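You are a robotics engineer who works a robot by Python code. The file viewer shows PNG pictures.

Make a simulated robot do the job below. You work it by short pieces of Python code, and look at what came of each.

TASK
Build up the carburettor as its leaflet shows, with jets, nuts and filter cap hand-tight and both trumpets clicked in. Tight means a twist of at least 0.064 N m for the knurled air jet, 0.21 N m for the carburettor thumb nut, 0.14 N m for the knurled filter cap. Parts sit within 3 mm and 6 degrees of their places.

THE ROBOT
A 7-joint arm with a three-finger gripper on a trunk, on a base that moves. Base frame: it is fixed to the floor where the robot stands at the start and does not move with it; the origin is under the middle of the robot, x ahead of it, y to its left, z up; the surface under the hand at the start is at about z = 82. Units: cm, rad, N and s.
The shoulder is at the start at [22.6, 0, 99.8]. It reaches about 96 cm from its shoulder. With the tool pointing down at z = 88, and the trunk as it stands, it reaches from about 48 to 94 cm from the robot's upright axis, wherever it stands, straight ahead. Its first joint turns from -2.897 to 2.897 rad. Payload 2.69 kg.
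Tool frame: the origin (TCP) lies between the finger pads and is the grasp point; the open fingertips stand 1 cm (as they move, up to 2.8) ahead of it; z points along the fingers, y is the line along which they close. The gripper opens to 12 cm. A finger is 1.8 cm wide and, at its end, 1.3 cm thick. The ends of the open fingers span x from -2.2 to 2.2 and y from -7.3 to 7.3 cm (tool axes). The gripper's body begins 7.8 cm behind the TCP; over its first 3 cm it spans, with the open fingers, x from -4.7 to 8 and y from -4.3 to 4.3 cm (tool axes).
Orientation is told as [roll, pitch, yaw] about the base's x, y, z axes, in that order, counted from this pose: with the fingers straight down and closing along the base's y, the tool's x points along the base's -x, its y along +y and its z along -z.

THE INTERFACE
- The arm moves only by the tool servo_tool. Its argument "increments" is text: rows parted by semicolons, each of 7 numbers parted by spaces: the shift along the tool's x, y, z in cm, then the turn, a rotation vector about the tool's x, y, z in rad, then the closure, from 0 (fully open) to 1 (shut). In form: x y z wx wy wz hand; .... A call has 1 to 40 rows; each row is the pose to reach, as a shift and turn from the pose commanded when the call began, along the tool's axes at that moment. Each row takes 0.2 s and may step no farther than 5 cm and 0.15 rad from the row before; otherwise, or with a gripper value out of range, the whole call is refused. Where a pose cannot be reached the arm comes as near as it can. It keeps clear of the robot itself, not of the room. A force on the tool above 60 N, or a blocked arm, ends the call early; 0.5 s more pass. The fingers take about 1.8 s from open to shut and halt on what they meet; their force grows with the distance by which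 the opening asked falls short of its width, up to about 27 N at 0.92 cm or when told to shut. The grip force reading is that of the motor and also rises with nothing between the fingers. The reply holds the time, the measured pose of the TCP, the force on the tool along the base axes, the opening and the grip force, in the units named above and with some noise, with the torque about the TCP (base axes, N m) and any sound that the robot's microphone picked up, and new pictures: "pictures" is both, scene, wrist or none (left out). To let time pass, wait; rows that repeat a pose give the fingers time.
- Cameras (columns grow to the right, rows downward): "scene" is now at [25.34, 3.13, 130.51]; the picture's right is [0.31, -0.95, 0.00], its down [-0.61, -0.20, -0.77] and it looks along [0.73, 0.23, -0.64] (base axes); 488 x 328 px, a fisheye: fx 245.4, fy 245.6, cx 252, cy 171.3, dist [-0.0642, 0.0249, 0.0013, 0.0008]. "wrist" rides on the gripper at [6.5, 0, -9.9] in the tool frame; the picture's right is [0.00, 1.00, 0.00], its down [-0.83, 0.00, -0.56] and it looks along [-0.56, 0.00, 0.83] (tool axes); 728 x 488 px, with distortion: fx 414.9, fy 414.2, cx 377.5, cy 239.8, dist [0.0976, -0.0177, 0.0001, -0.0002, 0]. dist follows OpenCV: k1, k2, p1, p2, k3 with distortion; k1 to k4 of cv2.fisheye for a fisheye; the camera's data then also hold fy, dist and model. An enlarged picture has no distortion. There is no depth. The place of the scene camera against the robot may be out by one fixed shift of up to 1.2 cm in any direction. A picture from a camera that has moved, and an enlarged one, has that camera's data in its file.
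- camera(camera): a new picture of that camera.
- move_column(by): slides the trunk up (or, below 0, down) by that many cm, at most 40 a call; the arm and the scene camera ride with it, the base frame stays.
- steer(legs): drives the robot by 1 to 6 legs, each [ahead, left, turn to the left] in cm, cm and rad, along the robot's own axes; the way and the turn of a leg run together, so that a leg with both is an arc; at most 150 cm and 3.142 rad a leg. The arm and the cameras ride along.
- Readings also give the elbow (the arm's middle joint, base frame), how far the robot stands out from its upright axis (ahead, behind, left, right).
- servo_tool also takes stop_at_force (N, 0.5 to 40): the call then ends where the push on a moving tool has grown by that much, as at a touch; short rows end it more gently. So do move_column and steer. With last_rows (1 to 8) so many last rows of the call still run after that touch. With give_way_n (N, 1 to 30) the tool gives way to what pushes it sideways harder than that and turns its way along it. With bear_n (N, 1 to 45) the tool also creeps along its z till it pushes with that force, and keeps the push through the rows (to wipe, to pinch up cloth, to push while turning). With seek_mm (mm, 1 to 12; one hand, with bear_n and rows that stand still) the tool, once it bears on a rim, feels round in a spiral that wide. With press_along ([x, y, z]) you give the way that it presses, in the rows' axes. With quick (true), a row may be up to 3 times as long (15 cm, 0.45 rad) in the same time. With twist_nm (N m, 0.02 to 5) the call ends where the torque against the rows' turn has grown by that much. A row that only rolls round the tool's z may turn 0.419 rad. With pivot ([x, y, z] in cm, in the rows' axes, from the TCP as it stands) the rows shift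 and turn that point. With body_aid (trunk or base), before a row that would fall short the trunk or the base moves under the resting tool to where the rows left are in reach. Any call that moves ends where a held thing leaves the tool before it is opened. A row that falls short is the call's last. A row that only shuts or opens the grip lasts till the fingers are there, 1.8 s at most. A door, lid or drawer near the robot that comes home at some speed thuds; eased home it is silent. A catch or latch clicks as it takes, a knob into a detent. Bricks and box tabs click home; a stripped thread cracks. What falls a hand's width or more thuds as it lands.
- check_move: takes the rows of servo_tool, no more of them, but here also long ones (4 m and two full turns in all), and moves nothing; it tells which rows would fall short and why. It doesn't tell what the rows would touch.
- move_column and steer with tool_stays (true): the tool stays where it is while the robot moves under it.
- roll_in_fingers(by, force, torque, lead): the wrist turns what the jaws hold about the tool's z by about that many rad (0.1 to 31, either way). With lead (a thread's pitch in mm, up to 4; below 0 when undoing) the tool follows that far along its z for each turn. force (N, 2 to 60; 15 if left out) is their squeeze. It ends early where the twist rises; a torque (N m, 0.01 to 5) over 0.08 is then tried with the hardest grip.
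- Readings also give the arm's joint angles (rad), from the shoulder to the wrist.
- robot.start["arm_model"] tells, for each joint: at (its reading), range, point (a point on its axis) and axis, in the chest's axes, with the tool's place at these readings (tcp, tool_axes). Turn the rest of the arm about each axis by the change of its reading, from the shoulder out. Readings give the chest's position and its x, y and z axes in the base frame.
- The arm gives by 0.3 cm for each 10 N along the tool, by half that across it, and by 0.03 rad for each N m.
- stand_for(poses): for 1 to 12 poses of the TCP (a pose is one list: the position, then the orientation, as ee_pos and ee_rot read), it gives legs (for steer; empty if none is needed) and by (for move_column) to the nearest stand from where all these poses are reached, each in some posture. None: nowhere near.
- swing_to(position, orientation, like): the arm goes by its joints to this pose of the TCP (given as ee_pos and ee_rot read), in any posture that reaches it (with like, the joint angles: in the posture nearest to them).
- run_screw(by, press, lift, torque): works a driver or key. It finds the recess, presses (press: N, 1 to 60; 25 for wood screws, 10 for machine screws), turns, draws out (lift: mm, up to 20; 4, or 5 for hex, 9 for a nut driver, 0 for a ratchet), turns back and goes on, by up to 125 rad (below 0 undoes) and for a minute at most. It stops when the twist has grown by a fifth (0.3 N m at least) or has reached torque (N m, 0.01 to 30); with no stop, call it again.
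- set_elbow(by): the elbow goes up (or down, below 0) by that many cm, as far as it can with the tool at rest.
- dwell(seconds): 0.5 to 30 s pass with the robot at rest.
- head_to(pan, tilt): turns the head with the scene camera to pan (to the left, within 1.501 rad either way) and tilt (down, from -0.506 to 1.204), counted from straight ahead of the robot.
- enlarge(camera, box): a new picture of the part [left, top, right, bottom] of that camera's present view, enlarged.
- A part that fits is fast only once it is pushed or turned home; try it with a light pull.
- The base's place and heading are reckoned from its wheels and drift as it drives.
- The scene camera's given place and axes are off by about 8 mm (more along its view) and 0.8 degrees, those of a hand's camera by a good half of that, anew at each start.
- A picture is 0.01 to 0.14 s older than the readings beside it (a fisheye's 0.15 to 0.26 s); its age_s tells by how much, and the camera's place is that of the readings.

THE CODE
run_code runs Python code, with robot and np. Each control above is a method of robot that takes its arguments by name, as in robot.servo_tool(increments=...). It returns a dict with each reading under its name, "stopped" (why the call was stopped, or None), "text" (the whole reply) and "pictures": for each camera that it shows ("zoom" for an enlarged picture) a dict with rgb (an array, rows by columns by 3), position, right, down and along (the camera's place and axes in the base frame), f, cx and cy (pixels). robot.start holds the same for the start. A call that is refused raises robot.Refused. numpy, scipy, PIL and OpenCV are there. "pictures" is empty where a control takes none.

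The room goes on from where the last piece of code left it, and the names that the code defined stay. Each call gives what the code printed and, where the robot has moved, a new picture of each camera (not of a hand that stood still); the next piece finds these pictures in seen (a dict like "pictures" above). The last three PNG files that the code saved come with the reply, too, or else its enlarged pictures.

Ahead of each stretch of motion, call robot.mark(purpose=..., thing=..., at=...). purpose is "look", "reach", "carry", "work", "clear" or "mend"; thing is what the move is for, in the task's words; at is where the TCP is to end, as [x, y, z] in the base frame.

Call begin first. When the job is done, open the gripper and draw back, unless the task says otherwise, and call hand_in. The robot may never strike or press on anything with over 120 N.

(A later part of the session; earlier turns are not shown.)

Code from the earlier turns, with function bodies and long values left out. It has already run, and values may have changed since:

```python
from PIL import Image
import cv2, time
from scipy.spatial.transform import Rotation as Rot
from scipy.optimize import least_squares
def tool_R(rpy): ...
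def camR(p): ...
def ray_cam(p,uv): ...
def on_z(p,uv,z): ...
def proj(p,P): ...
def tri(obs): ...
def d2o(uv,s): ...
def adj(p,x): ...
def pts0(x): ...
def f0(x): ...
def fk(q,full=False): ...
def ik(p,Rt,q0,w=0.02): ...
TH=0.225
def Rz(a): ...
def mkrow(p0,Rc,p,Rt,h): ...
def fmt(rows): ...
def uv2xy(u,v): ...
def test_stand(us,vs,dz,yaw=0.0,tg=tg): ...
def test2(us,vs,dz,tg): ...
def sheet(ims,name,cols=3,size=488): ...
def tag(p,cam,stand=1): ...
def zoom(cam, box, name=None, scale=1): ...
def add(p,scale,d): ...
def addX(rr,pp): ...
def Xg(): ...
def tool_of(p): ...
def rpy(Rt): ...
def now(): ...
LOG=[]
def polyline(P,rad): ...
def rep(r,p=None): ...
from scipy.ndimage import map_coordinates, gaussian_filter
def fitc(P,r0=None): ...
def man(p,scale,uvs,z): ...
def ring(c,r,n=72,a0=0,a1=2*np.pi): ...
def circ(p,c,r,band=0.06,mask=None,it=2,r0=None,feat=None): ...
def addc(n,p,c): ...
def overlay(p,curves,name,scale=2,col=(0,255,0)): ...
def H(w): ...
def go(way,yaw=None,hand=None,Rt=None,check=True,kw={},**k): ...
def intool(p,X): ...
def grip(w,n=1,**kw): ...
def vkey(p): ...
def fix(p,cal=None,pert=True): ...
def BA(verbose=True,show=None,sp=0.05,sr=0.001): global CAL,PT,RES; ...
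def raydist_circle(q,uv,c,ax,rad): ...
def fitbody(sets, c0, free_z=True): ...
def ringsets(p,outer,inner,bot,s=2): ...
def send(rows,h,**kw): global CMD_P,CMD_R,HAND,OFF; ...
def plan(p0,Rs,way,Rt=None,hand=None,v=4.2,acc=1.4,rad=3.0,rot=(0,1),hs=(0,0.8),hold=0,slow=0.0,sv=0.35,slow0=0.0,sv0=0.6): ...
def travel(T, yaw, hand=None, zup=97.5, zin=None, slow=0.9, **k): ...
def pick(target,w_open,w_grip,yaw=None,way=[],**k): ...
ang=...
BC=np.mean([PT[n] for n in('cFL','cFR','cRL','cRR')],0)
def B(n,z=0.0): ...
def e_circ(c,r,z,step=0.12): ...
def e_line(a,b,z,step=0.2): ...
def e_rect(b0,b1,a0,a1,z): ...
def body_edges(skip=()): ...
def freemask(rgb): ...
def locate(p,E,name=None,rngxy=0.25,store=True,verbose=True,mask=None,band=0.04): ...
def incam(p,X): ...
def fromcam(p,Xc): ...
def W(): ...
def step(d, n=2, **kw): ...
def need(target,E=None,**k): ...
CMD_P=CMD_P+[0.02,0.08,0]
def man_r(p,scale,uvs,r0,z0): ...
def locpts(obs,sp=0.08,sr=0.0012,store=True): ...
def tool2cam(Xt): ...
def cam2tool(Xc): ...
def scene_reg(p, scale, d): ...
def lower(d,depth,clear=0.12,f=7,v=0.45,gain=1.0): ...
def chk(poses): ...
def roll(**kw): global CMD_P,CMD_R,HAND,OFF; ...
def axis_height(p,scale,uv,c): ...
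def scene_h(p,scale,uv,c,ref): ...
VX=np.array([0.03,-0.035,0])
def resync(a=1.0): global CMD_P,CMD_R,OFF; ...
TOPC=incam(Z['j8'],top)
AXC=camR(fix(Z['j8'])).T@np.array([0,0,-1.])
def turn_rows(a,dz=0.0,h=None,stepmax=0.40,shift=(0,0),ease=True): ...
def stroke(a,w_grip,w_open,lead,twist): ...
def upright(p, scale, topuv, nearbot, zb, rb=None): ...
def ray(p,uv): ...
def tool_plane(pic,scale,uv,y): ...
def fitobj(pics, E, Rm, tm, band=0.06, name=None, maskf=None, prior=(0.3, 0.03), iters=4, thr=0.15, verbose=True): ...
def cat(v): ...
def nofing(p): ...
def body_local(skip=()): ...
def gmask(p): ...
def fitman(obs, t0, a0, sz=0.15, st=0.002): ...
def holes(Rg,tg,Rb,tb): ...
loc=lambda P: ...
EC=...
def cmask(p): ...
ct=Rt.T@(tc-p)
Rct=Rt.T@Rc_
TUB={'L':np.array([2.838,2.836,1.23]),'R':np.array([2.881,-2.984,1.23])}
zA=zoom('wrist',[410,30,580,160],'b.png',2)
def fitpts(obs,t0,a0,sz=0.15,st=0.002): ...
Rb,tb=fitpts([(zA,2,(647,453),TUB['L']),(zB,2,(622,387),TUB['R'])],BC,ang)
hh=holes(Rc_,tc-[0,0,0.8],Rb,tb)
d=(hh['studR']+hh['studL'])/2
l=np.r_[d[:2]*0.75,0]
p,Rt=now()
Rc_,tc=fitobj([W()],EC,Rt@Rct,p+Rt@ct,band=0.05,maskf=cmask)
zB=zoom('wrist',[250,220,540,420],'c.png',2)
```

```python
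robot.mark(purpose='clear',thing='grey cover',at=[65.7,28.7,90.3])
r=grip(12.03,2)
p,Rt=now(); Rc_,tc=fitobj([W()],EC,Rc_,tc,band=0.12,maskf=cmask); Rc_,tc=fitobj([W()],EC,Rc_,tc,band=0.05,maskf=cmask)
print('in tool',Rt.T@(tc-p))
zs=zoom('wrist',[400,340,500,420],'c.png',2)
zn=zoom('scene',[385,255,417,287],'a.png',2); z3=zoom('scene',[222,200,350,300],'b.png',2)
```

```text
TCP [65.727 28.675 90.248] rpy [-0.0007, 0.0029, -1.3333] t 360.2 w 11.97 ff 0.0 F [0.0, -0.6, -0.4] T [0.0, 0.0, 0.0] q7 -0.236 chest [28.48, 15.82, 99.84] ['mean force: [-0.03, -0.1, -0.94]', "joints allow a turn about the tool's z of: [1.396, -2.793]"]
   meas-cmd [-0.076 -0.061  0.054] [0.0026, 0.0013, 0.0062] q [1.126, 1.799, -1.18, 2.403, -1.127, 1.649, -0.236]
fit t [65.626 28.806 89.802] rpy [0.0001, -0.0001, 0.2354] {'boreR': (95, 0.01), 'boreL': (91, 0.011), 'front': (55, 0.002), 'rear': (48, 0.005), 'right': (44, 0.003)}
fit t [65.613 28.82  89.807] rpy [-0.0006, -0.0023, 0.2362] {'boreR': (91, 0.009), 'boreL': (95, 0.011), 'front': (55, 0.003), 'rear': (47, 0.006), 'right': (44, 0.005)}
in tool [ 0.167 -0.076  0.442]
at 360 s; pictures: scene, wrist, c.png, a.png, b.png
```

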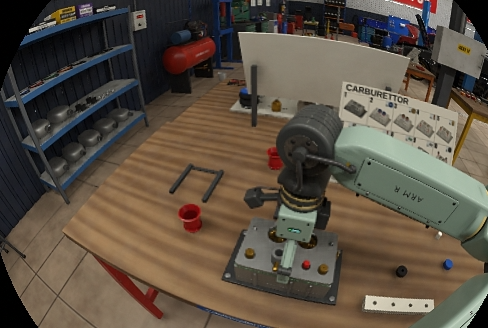

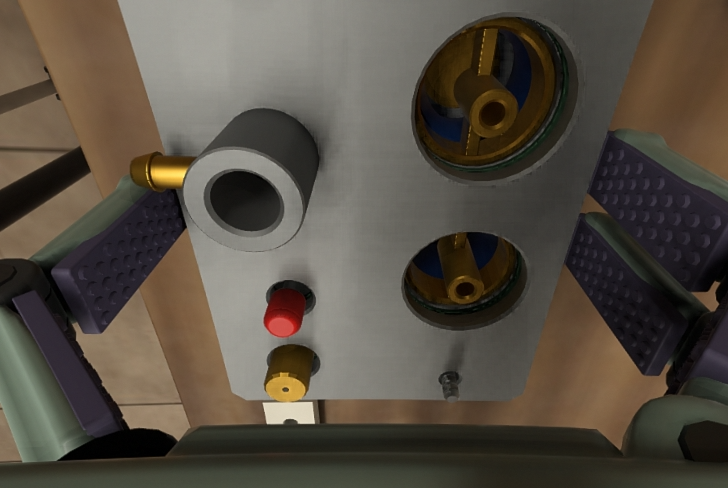

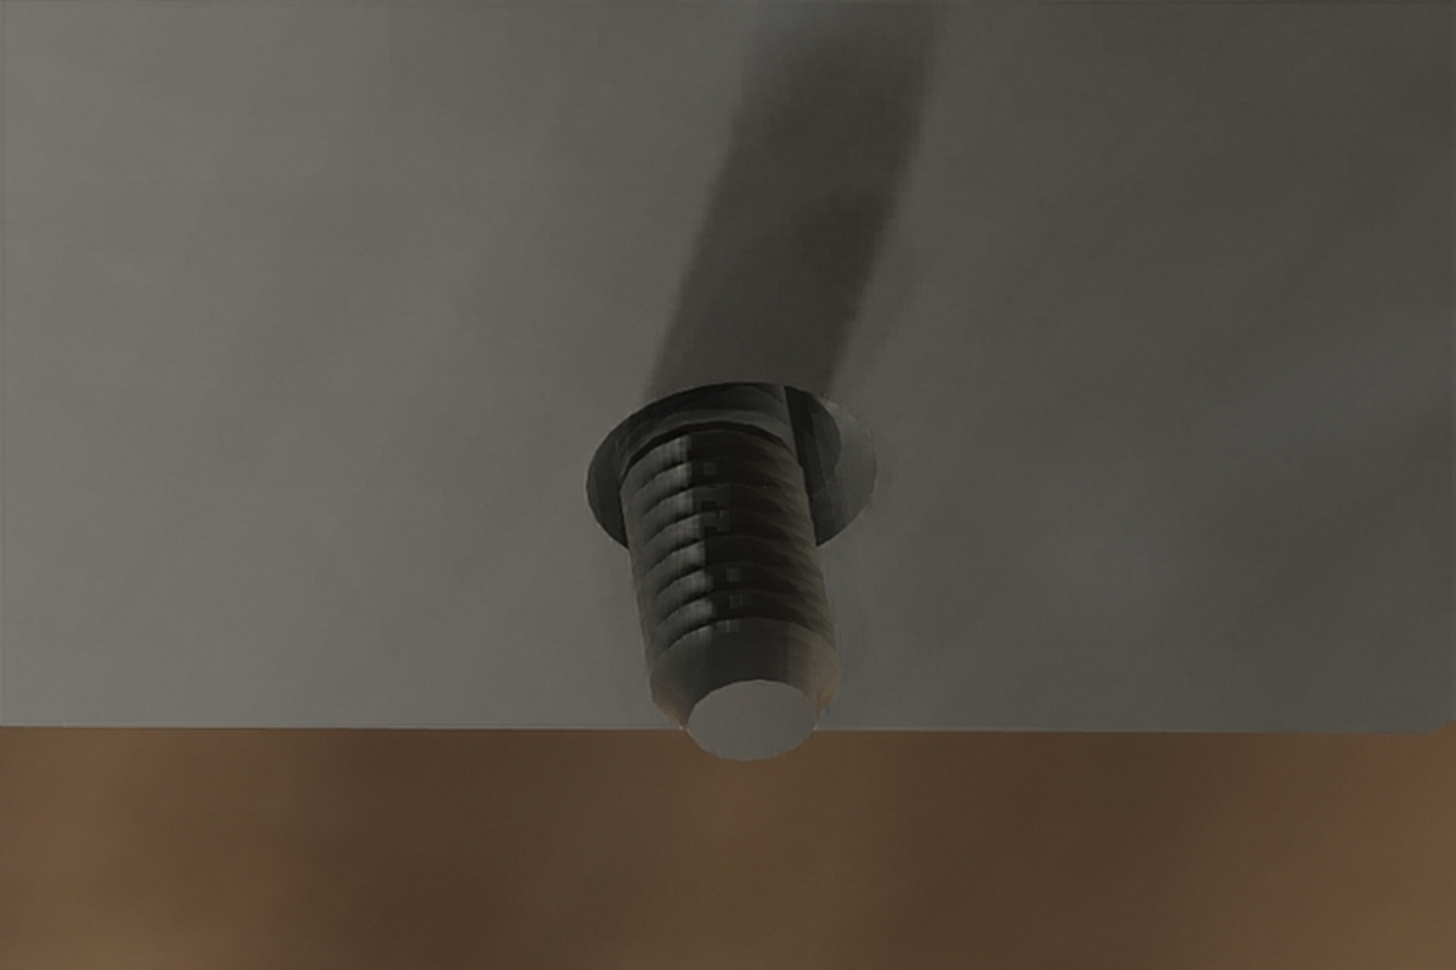

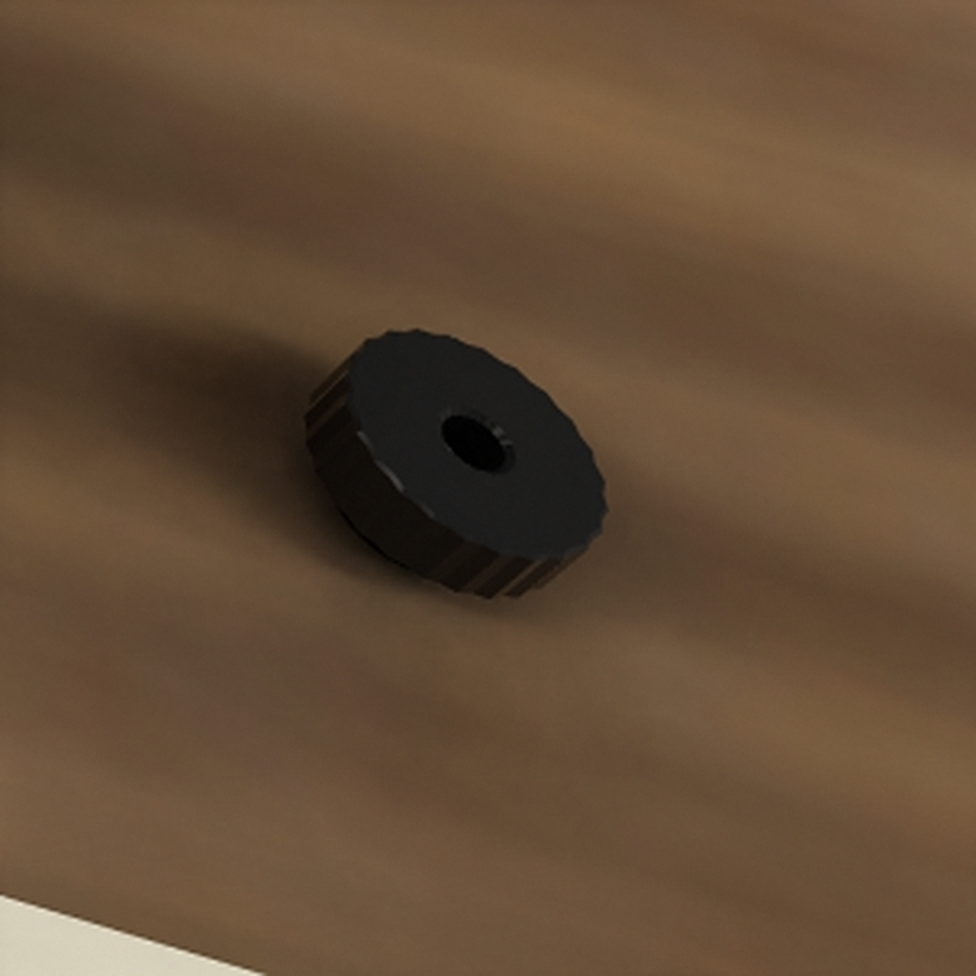

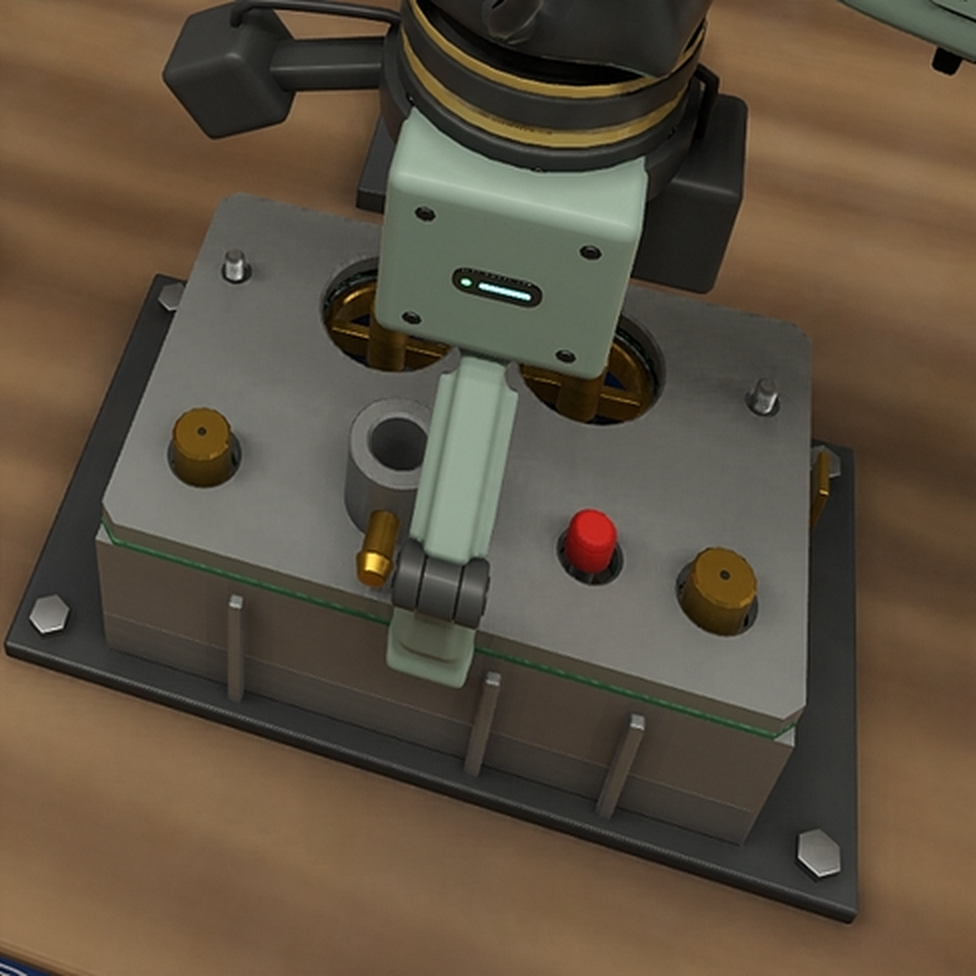

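```python
cl=lambda P:(Rc_.T@(P-tc))
for hz in (0.95,1.0,1.05):
    q=fix(zs,pert=False); P=on_z(q,d2o([(687,725),(753,680),(819,716),(748,760),(705,693),(802,692),(800,745),(700,750)],2),tc[2]+hz); c,r_,e=fitc(P); print(hz,cl(np.r_[c,tc[2]+hz]),r_)
P=on_z(q,d2o([(587,485),(735,382),(877,455),(620,420),(850,410),(830,537),(622,542)],2),tc[2]); c,r_,e=fitc(P); print('hole',cl(np.r_[c,tc[2]]),r_)
c,r_,e=man(zn,2,[(350,378),(415,329),(545,395),(606,497),(575,550),(480,545),(385,470)],84.04); print('nutA',c,r_,e)
nA=PT['nutA'].copy()
T=np.r_[nA[:2],84.04+2.75+2.0]
robot.mark(purpose='reach',thing='thumb nut',at=[float(nA[0]),float(nA[1]),85.65])
r=travel(T,TH-0.8,hand=H(4.0),zup=97.0,zin=96.0,slow0=1.2,rad=2.5,hs=(0.3,0.8),rot=(0.15,0.88))
z=zoom('wrist',[300,70,460,200],'a.png',2)
```

```text
0.95 [ 2.788 -7.67   0.939] 0.2016565698524747
1.0 [ 2.773 -7.601  0.989] 0.20064096970167988
1.05 [ 2.758 -7.532  1.039] 0.19962536224290353
hole [ 2.873 -7.714 -0.011] 0.46934275956313865
nutA [74.794  2.979 84.04 ] 1.351339328165928 0.012093568562927093
TCP [74.822  2.907 88.792] rpy [-0.0012, 0.0037, -0.5709] t 363.7 w 3.90 ff 0.1 F [0.2, 0.3, 0.2] T [-0.02, 0.02, -0.01] q7 -1.906 chest [28.48, 15.82, 99.81] ["joints allow a turn about the tool's z of: [1.396, -1.047]"]
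   meas-cmd [ 0.048 -0.06   0.002] [0.001, 0.0038, 0.0041] q [1.716, 1.785, -1.34, 2.115, -1.262, 1.653, -1.906]
at 364 s; pictures: scene, wrist, a.png
```

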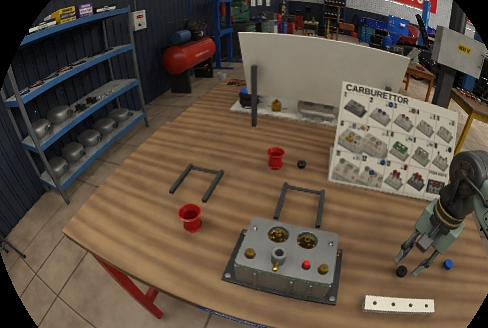

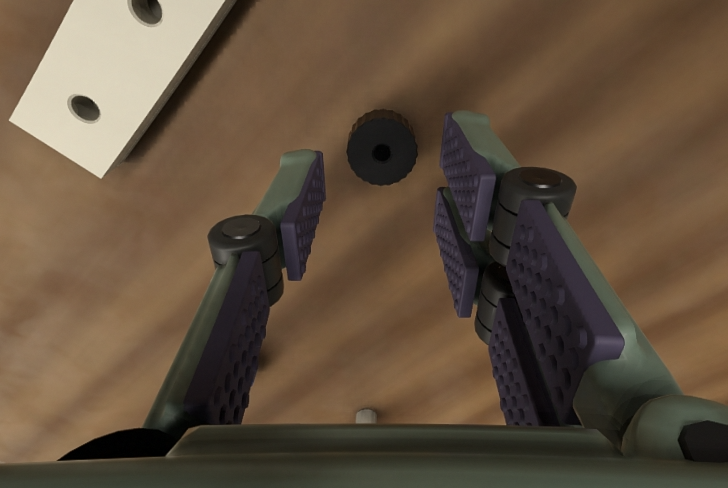

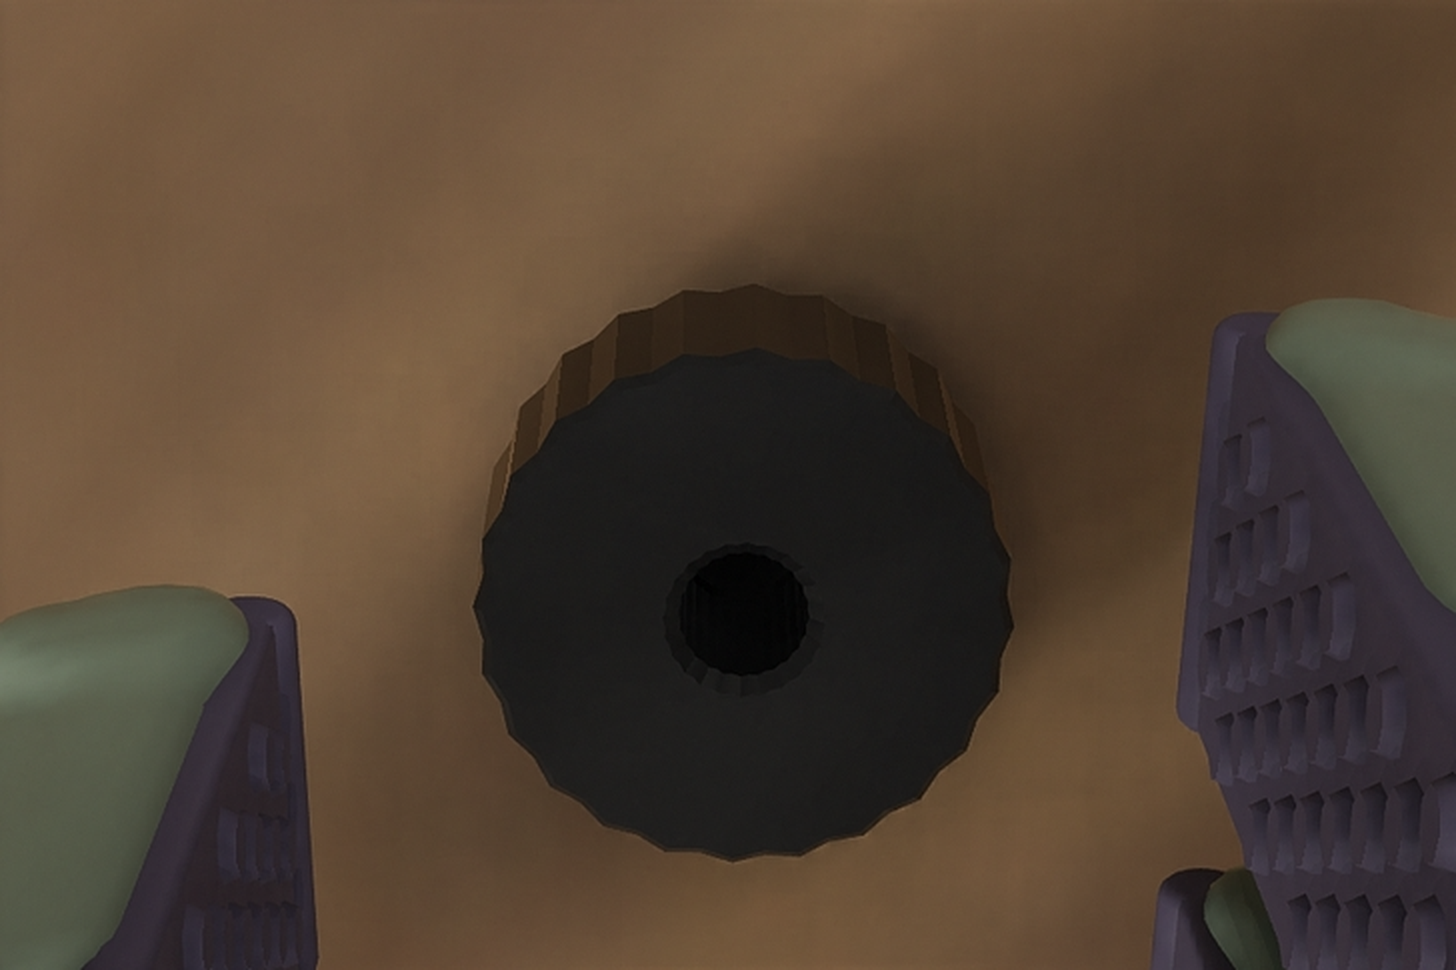

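```python
STC={'R':np.array([2.795,-7.70,0.93])}
U=[(473,606),(756,349),(1014,626),(733,863),(964,752),(551,786),(560,420),(950,435)]
for zz in (83.9,84.0,84.1):
    c,r_,e=man(z,2,U,zz); print(c,r_,e)
print(tri([(fix(z),d2o((744,619),2)),(fix(zn),d2o((478,442),2))]))
print('head bottom',axis_height(z,2,(755,284),on_z(fix(z),d2o((756,349),2),84.0)))
print(VX)
zc=zoom('scene',[236,210,346,300],'b.png',2)
```

```text
[74.72   2.987 83.9  ] 1.3847513628545454 0.003675832785753008
[74.686  3.007 84.   ] 1.3757186595199824 0.003655364991806187
[74.652  3.027 84.1  ] 1.3666859454592628 0.0036348402091329612
(array([74.575,  3.078, 84.349]), array([0.01, 0.01]))
head bottom (np.float64(82.9047219954341), array([0.006, 0.012]))
[ 0.03  -0.035  0.   ]
at 364 s; pictures: b.png
```

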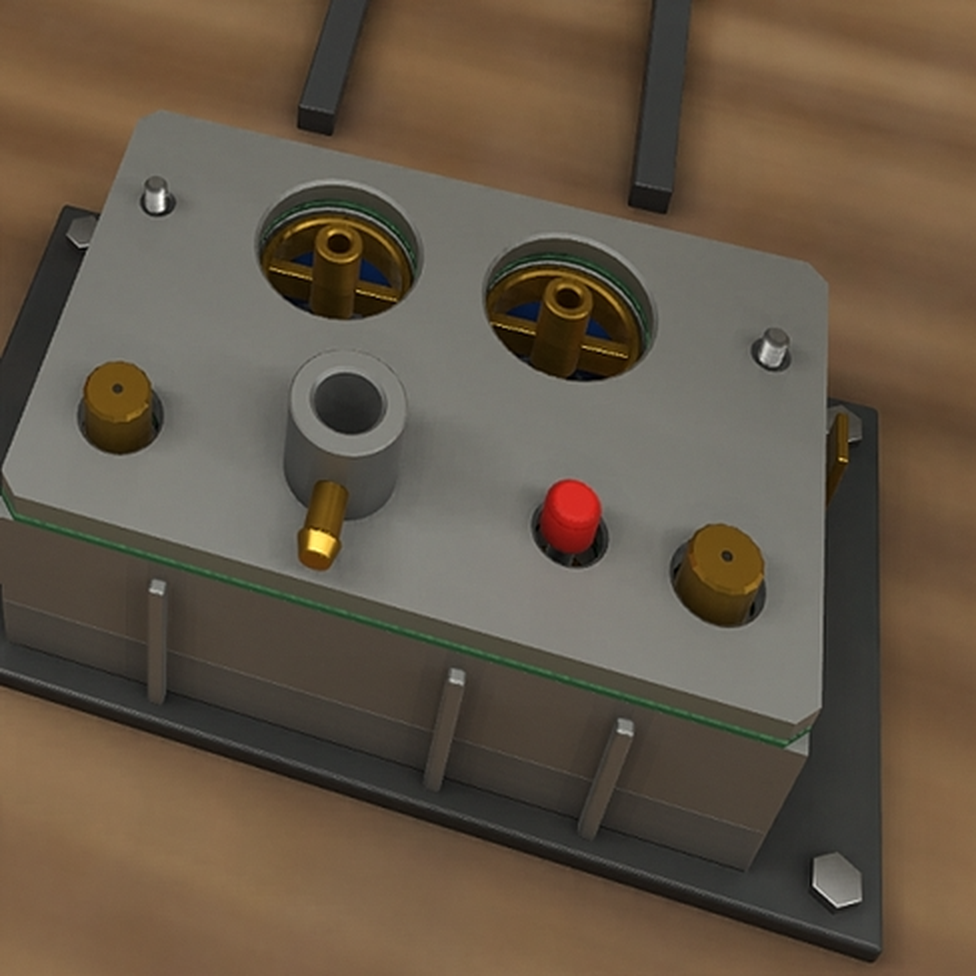

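```python
p,Rt=now(); c=np.array([74.67,3.015,85.58]); d=c-Rt@np.array([0.07,0,0])-p; print(d)
r=pick(CMD_P+d,3.9,2.1,way=[CMD_P+[d[0],d[1],-1.0]])
z=zoom('wrist',[300,110,460,260],'a.png',2); zn=zoom('scene',[380,250,425,290],'b.png',2)
```

```text
[-0.093  0.07  -3.212]
TCP [74.756  2.84  85.485] rpy [-0.0002, 0.0064, -0.5709] t 365.7 w 2.69 ff 15.0 F [0.3, -1.4, -0.3] T [-0.05, -0.01, 0.02] q7 -1.895 chest [28.48, 15.82, 99.82] ['mean force: [0.18, -0.16, 0.02]', "joints allow a turn about the tool's z of: [1.92, -1.047]"]
   meas-cmd [ 0.074 -0.197 -0.093] [0.0033, 0.0055, 0.0041] q [1.716, 1.747, -1.405, 2.145, -1.328, 1.613, -1.895]
at 366 s; pictures: scene, wrist, a.png, b.png
```

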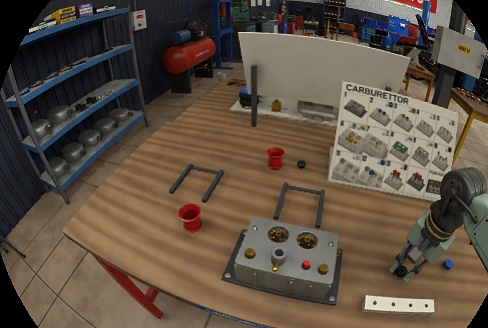

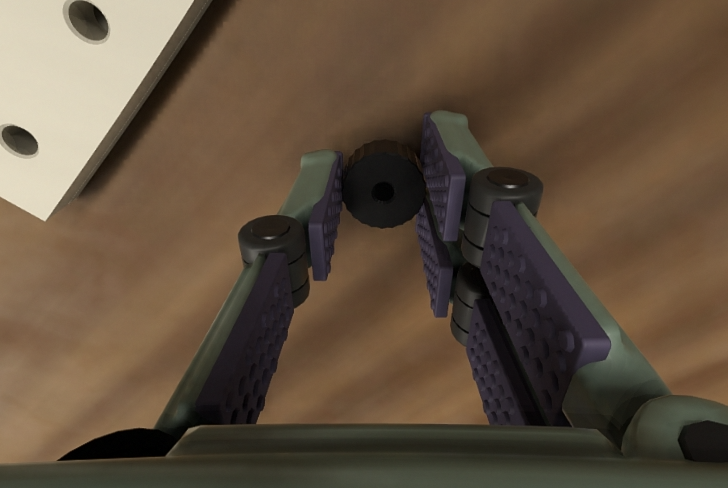

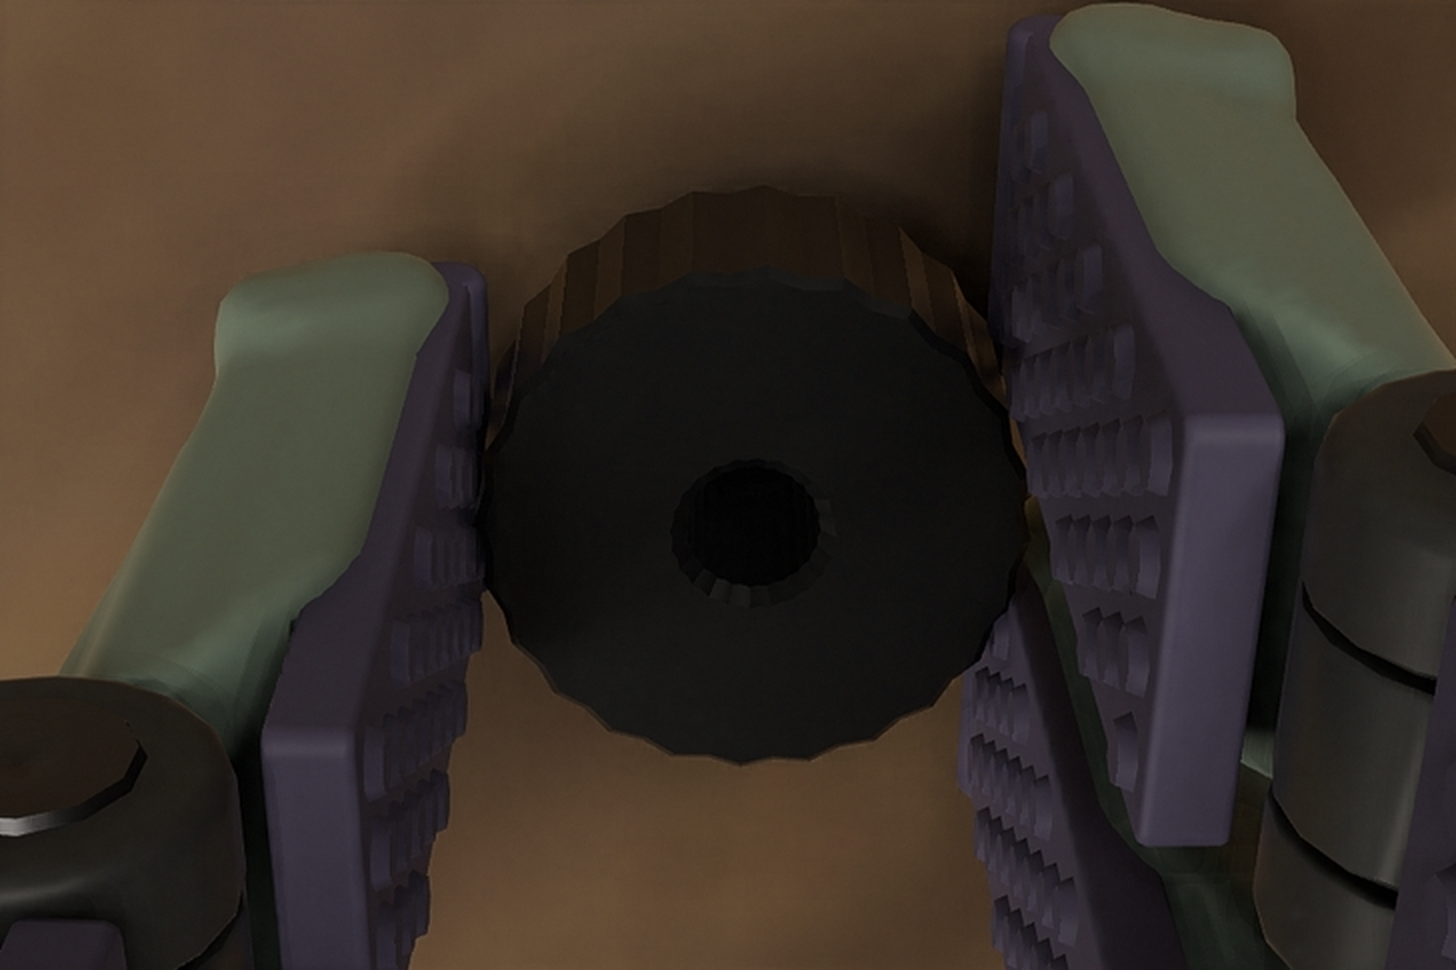

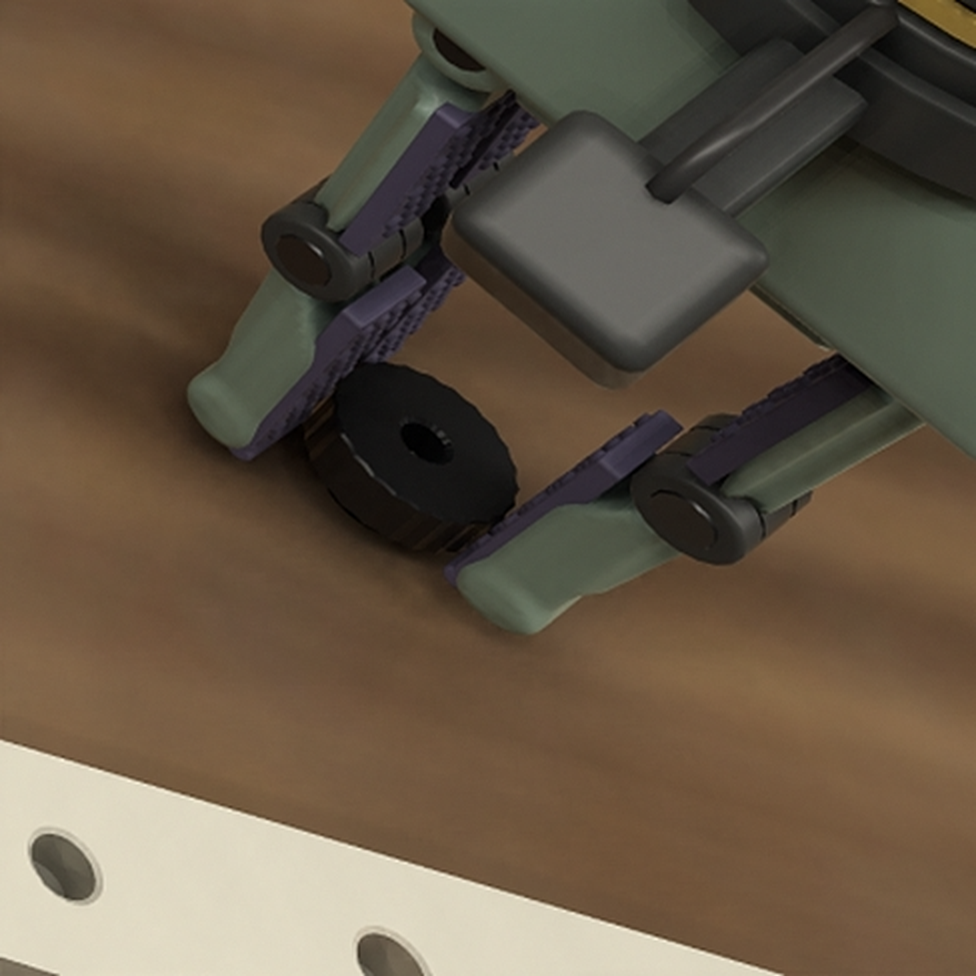

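```python
U=[(474,520),(763,264),(1030,535),(741,766),(981,663),(554,693),(563,335),(960,353)]
p,Rt=now()
for zz in (83.8,83.9,84.0,84.1,84.2):
    c,r_,e=man(z,2,U,zz); print(zz,Rt.T@(c-p),round(r_,3),round(e,3), Rt.T@(on_z(fix(z),d2o((753,533),2),zz)-p))
print('jet was',cam2tool(TOPC), 'AXC',cam2tool(AXC) if np.shape(AXC)==(3,) else AXC)
zp=np.array([0,0,1.])
```

```text
83.8 [0.066 0.025 1.685] 1.388 0.004 [0.05  0.026 1.685]
83.9 [0.116 0.022 1.585] 1.377 0.004 [0.101 0.023 1.585]
84.0 [0.167 0.019 1.486] 1.365 0.004 [0.152 0.02  1.486]
84.1 [0.218 0.017 1.386] 1.354 0.004 [0.203 0.018 1.386]
84.2 [0.269 0.014 1.286] 1.342 0.004 [0.254 0.015 1.286]
jet was [ 0.104 -0.007  1.456] AXC [ 6.224 -0.311 -9.414]
at 366 s; pictures: none, as the robot has not moved
```

```python
NT=np.array([0.12,0.022,1.58]); HC=tool2cam(NT+[0,0,2.0]); TOPC=tool2cam(NT)
yw=0.70
T=B('studR',1.915+0.55)-tool_R([0,0,yw])@(NT+[0,0,2.0]); print(T)
robot.mark(purpose='carry',thing='thumb nut',at=[float(T[0]),float(T[1]),94.1])
r=travel(T,yw,zup=97.5,zin=97.5,slow0=0.8,rad=3,rot=(0.1,0.85))
Image.fromarray(W()['rgb']).resize((1456,976),Image.LANCZOS).save('a.png')
zc=zoom('scene',[305,215,355,265],'b.png',2)
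```

```text
[70.273 21.997 94.962]
TCP [70.195 22.11  95.092] rpy [0.0072, -0.0006, 0.7012] t 370.0 w 2.69 ff 14.9 F [-0.2, 0.2, 0.0] T [0.01, -0.02, -0.02] q7 -2.574 chest [28.48, 15.82, 99.85] ["joints allow a turn about the tool's z of: [0.698, -0.524]"]
   meas-cmd [-0.078  0.113  0.129] [0.0059, 0.0041, 0.0012] q [1.323, 1.854, -1.115, 2.255, -1.054, 1.719, -2.574]
at 370 s; pictures: scene, wrist, a.png, b.png
```

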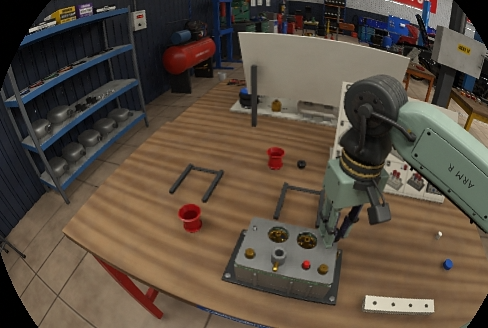

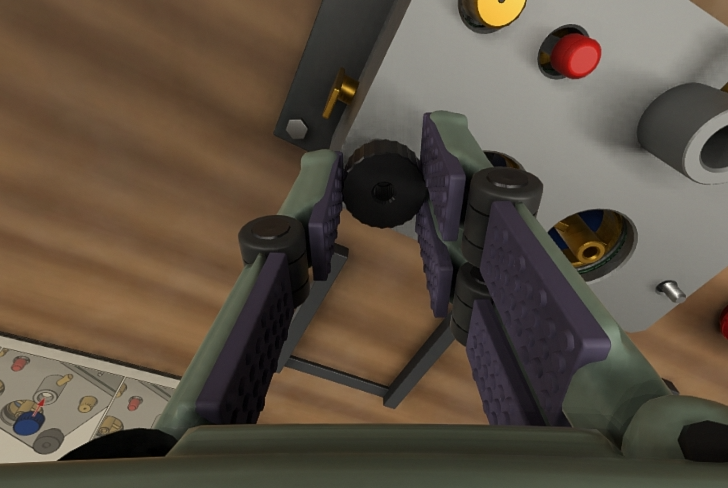

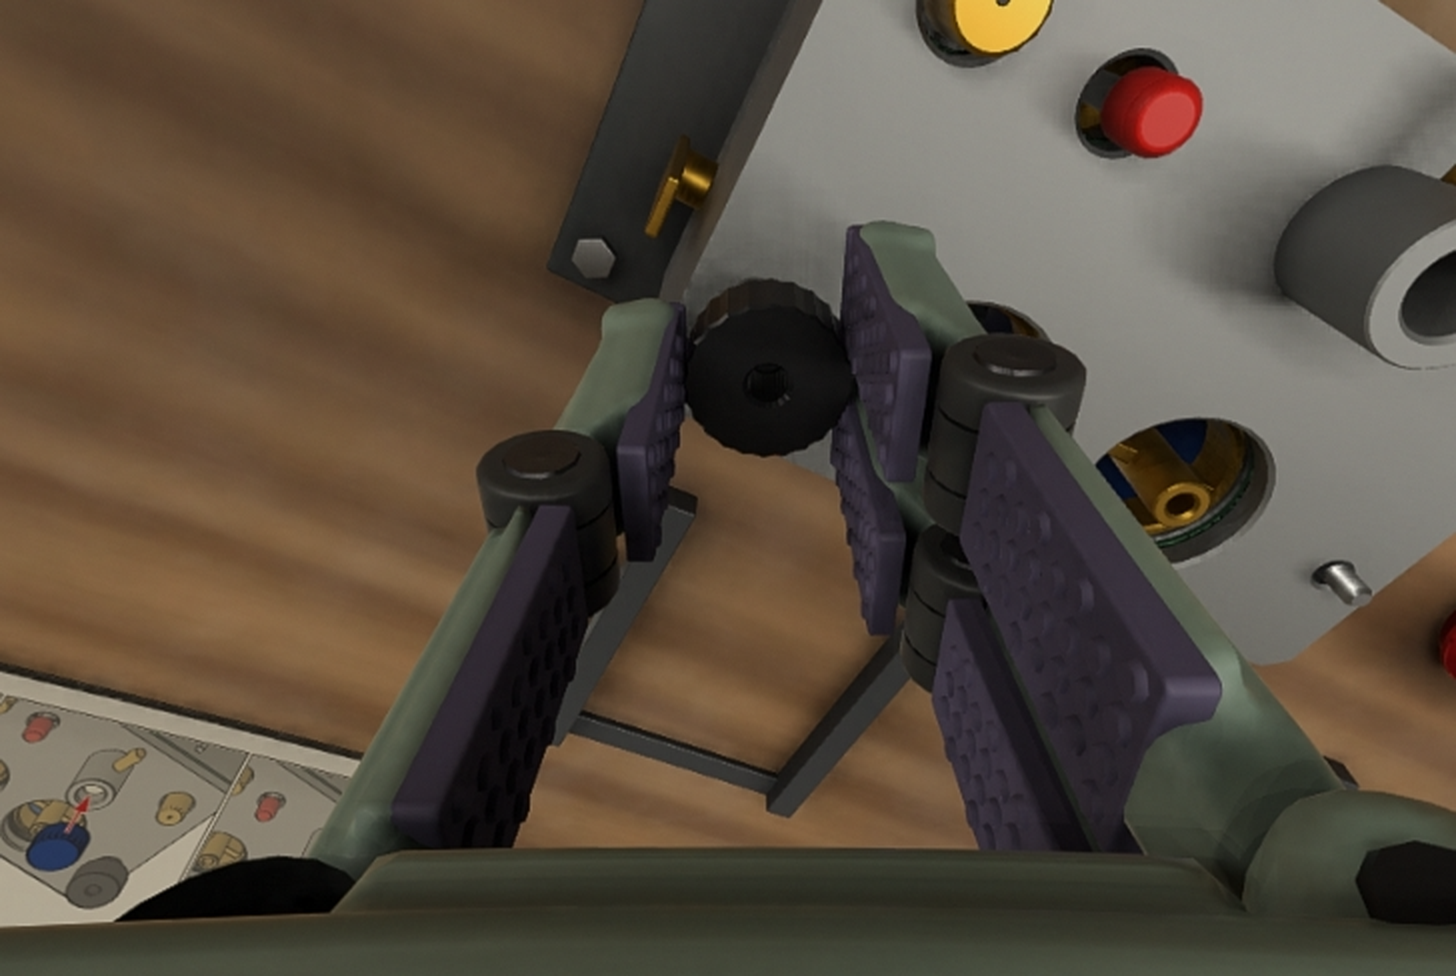

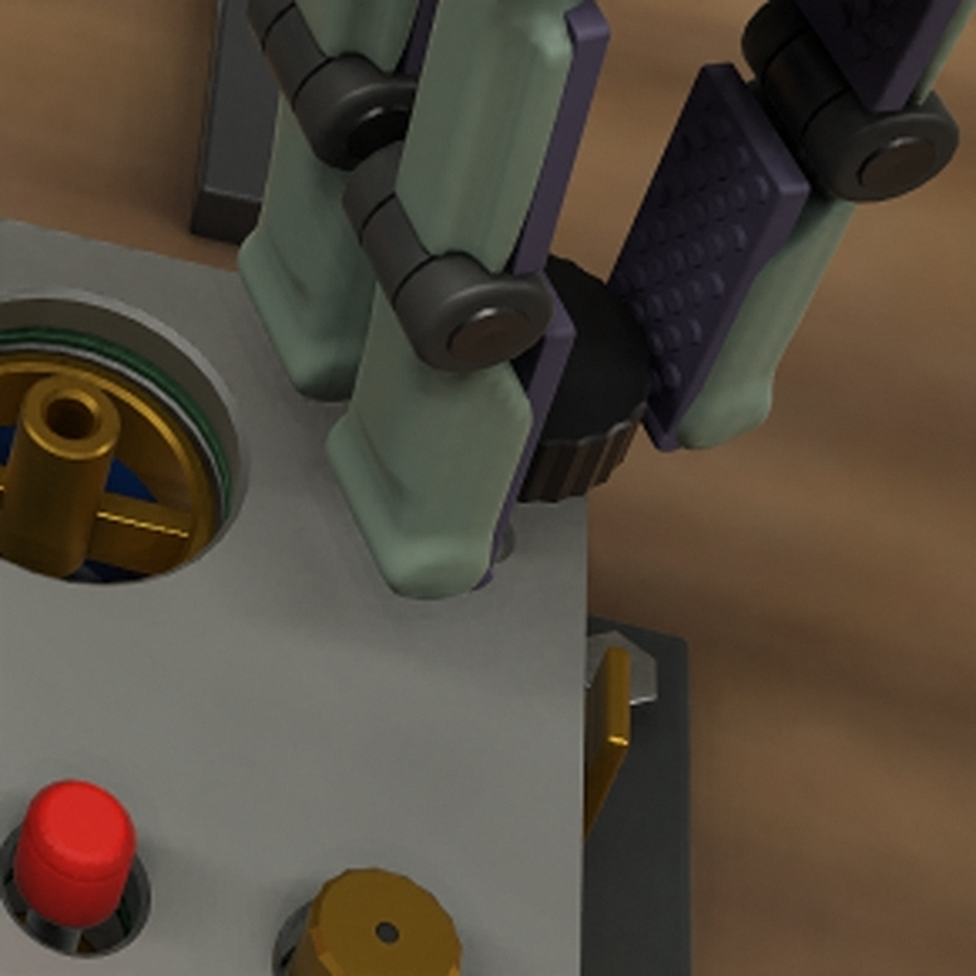

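```python
ir=[i for i,l in enumerate(LOG) if abs(l[0]['time_s']-360.2)<0.06][0]; wr=LOG[ir][1]
def cov_circ(pic,s,U,h):
    q=fix(pic,pert=False); o=Rc_.T@(q['position']-tc); dd=ray(q,d2o(U,s))@Rc_; P=o+dd*((h-o[2])/dd[:,2])[:,None]; c,r_,e=fitc(P); return c.round(3),round(r_,3),round(e,3)
print('pump',cov_circ(zB,2,[(101,375),(220,294),(343,392),(290,467),(140,313),(305,325)],0))
print('jet',cov_circ(zB,2,[(108,680),(230,605),(367,703),(325,762),(150,620),(325,635)],0))
for h in (2.7,2.8,2.9): print('boss in',h,cov_circ(wr,2,[(408,400),(490,338),(570,412),(500,474),(430,355),(550,360),(550,455),(435,450)],h))
print('boss base',cov_circ(wr,2,[(520,216),(637,320),(600,243),(455,240),(625,275)],0))
RC0,TC0=Rc_.copy(),tc.copy()
```

```text
pump (array([-3.03 , -3.609]), np.float64(0.848), np.float64(0.004))
jet (array([-3.237, -6.805]), np.float64(1.017), np.float64(0.003))
boss in 2.7 (array([-3.067,  1.556]), np.float64(0.861), np.float64(0.014))
boss in 2.8 (array([-3.032,  1.611]), np.float64(0.851), np.float64(0.014))
boss in 2.9 (array([-2.997,  1.666]), np.float64(0.84), np.float64(0.014))
boss base (array([-3.105,  1.587]), np.float64(1.34), np.float64(0.004))
at 370 s; pictures: none, as the robot has not moved
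```

```python
ECF={'boreR':cat([e_circ((2.85,-2.9),2.13,0)]),'boreL':cat([e_circ((2.85,2.9),2.13,0)]),'pump':cat([e_circ((-3.04,-3.605),0.848,0,0.08)]),
 'jetR':cat([e_circ((-3.24,-6.8),1.017,0,0.08)]),'jetL':cat([e_circ((-3.24,6.8),1.017,0,0.08)]),'sR':cat([e_circ((2.86,-7.7),0.465,0,0.06)]),'sL':cat([e_circ((2.86,7.7),0.465,0,0.06)]),
 'boss':cat([e_circ((-3.05,1.6),0.855,2.76,0.08)]),
 'front':e_line((-5.86,-8.4),(-5.86,8.4),0),'rear':e_line((5.86,-8.4),(5.86,8.4),0),'right':e_line((-5.3,-9.0),(5.3,-9.0),0),'left':e_line((-5.3,9.0),(5.3,9.0),0)}
def cmask2(p):
    f=gaussian_filter(p['rgb'].astype(float),(1,1,0)); R_,G_,B_=f[...,0],f[...,1],f[...,2]
    bad=(B_>G_*1.12)&(R_>G_*1.03)|((G_>R_*1.06)&(G_>B_*1.03))|(R_>G_*2.0)|(B_>R_*1.6)
    bad=cv2.morphologyEx(bad.astype(np.uint8),cv2.MORPH_OPEN,np.ones((5,5),np.uint8))
    m=~(cv2.dilate(bad,np.ones((9,9),np.uint8))>0)
    if 'dist' in p:
        for poly in FMASK: 
            t=np.zeros(m.shape,np.uint8); cv2.fillPoly(t,[np.int32(poly)],1); m&=t==0
    return m
FMASK=[[(335,140),(430,135),(430,108),(470,108),(545,170),(700,430),(150,430),(235,220),(295,148)]]
CV0=(Rz(ang),B((0.05,0),1.0))
def covfit(name=None,skip=(),pics=None):
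    E={k:v for k,v in ECF.items() if k not in skip}; pics=pics or [W()]
    R_,t_=fitobj(pics,E,*CV0,band=0.22,maskf=cmask2,prior=(0.2,0.002),verbose=False)
    R_,t_=fitobj(pics,E,R_,t_,band=0.08,maskf=cmask2,prior=(0.2,0.002),verbose=False)
    return fitobj(pics,E,R_,t_,band=0.05,maskf=cmask2,prior=(0.2,0.002),name=name)
def heldpt(Xc):
    q=fix(W(),pert=False); return q['position']+camR(q)@Xc
Rc_,tc=covfit('a.png')
d=Rc_@STC['R']+tc-heldpt(HC); print('need',d)
zl=zoom('wrist',[640,265,700,320],'b.png',2)
```

```text
fit t [65.618 28.722 89.924] rpy [-0.0017, 0.0017, 0.2354] {'boreL': (34, 0.01), 'pump': (41, 0.006), 'jetR': (28, 0.004), 'sL': (34, 0.006), 'boss': (24, 0.005), 'right': (24, 0.002), 'left': (18, 0.003)}
need [ 0.06  -0.182 -0.649]
at 370 s; pictures: a.png, b.png
```

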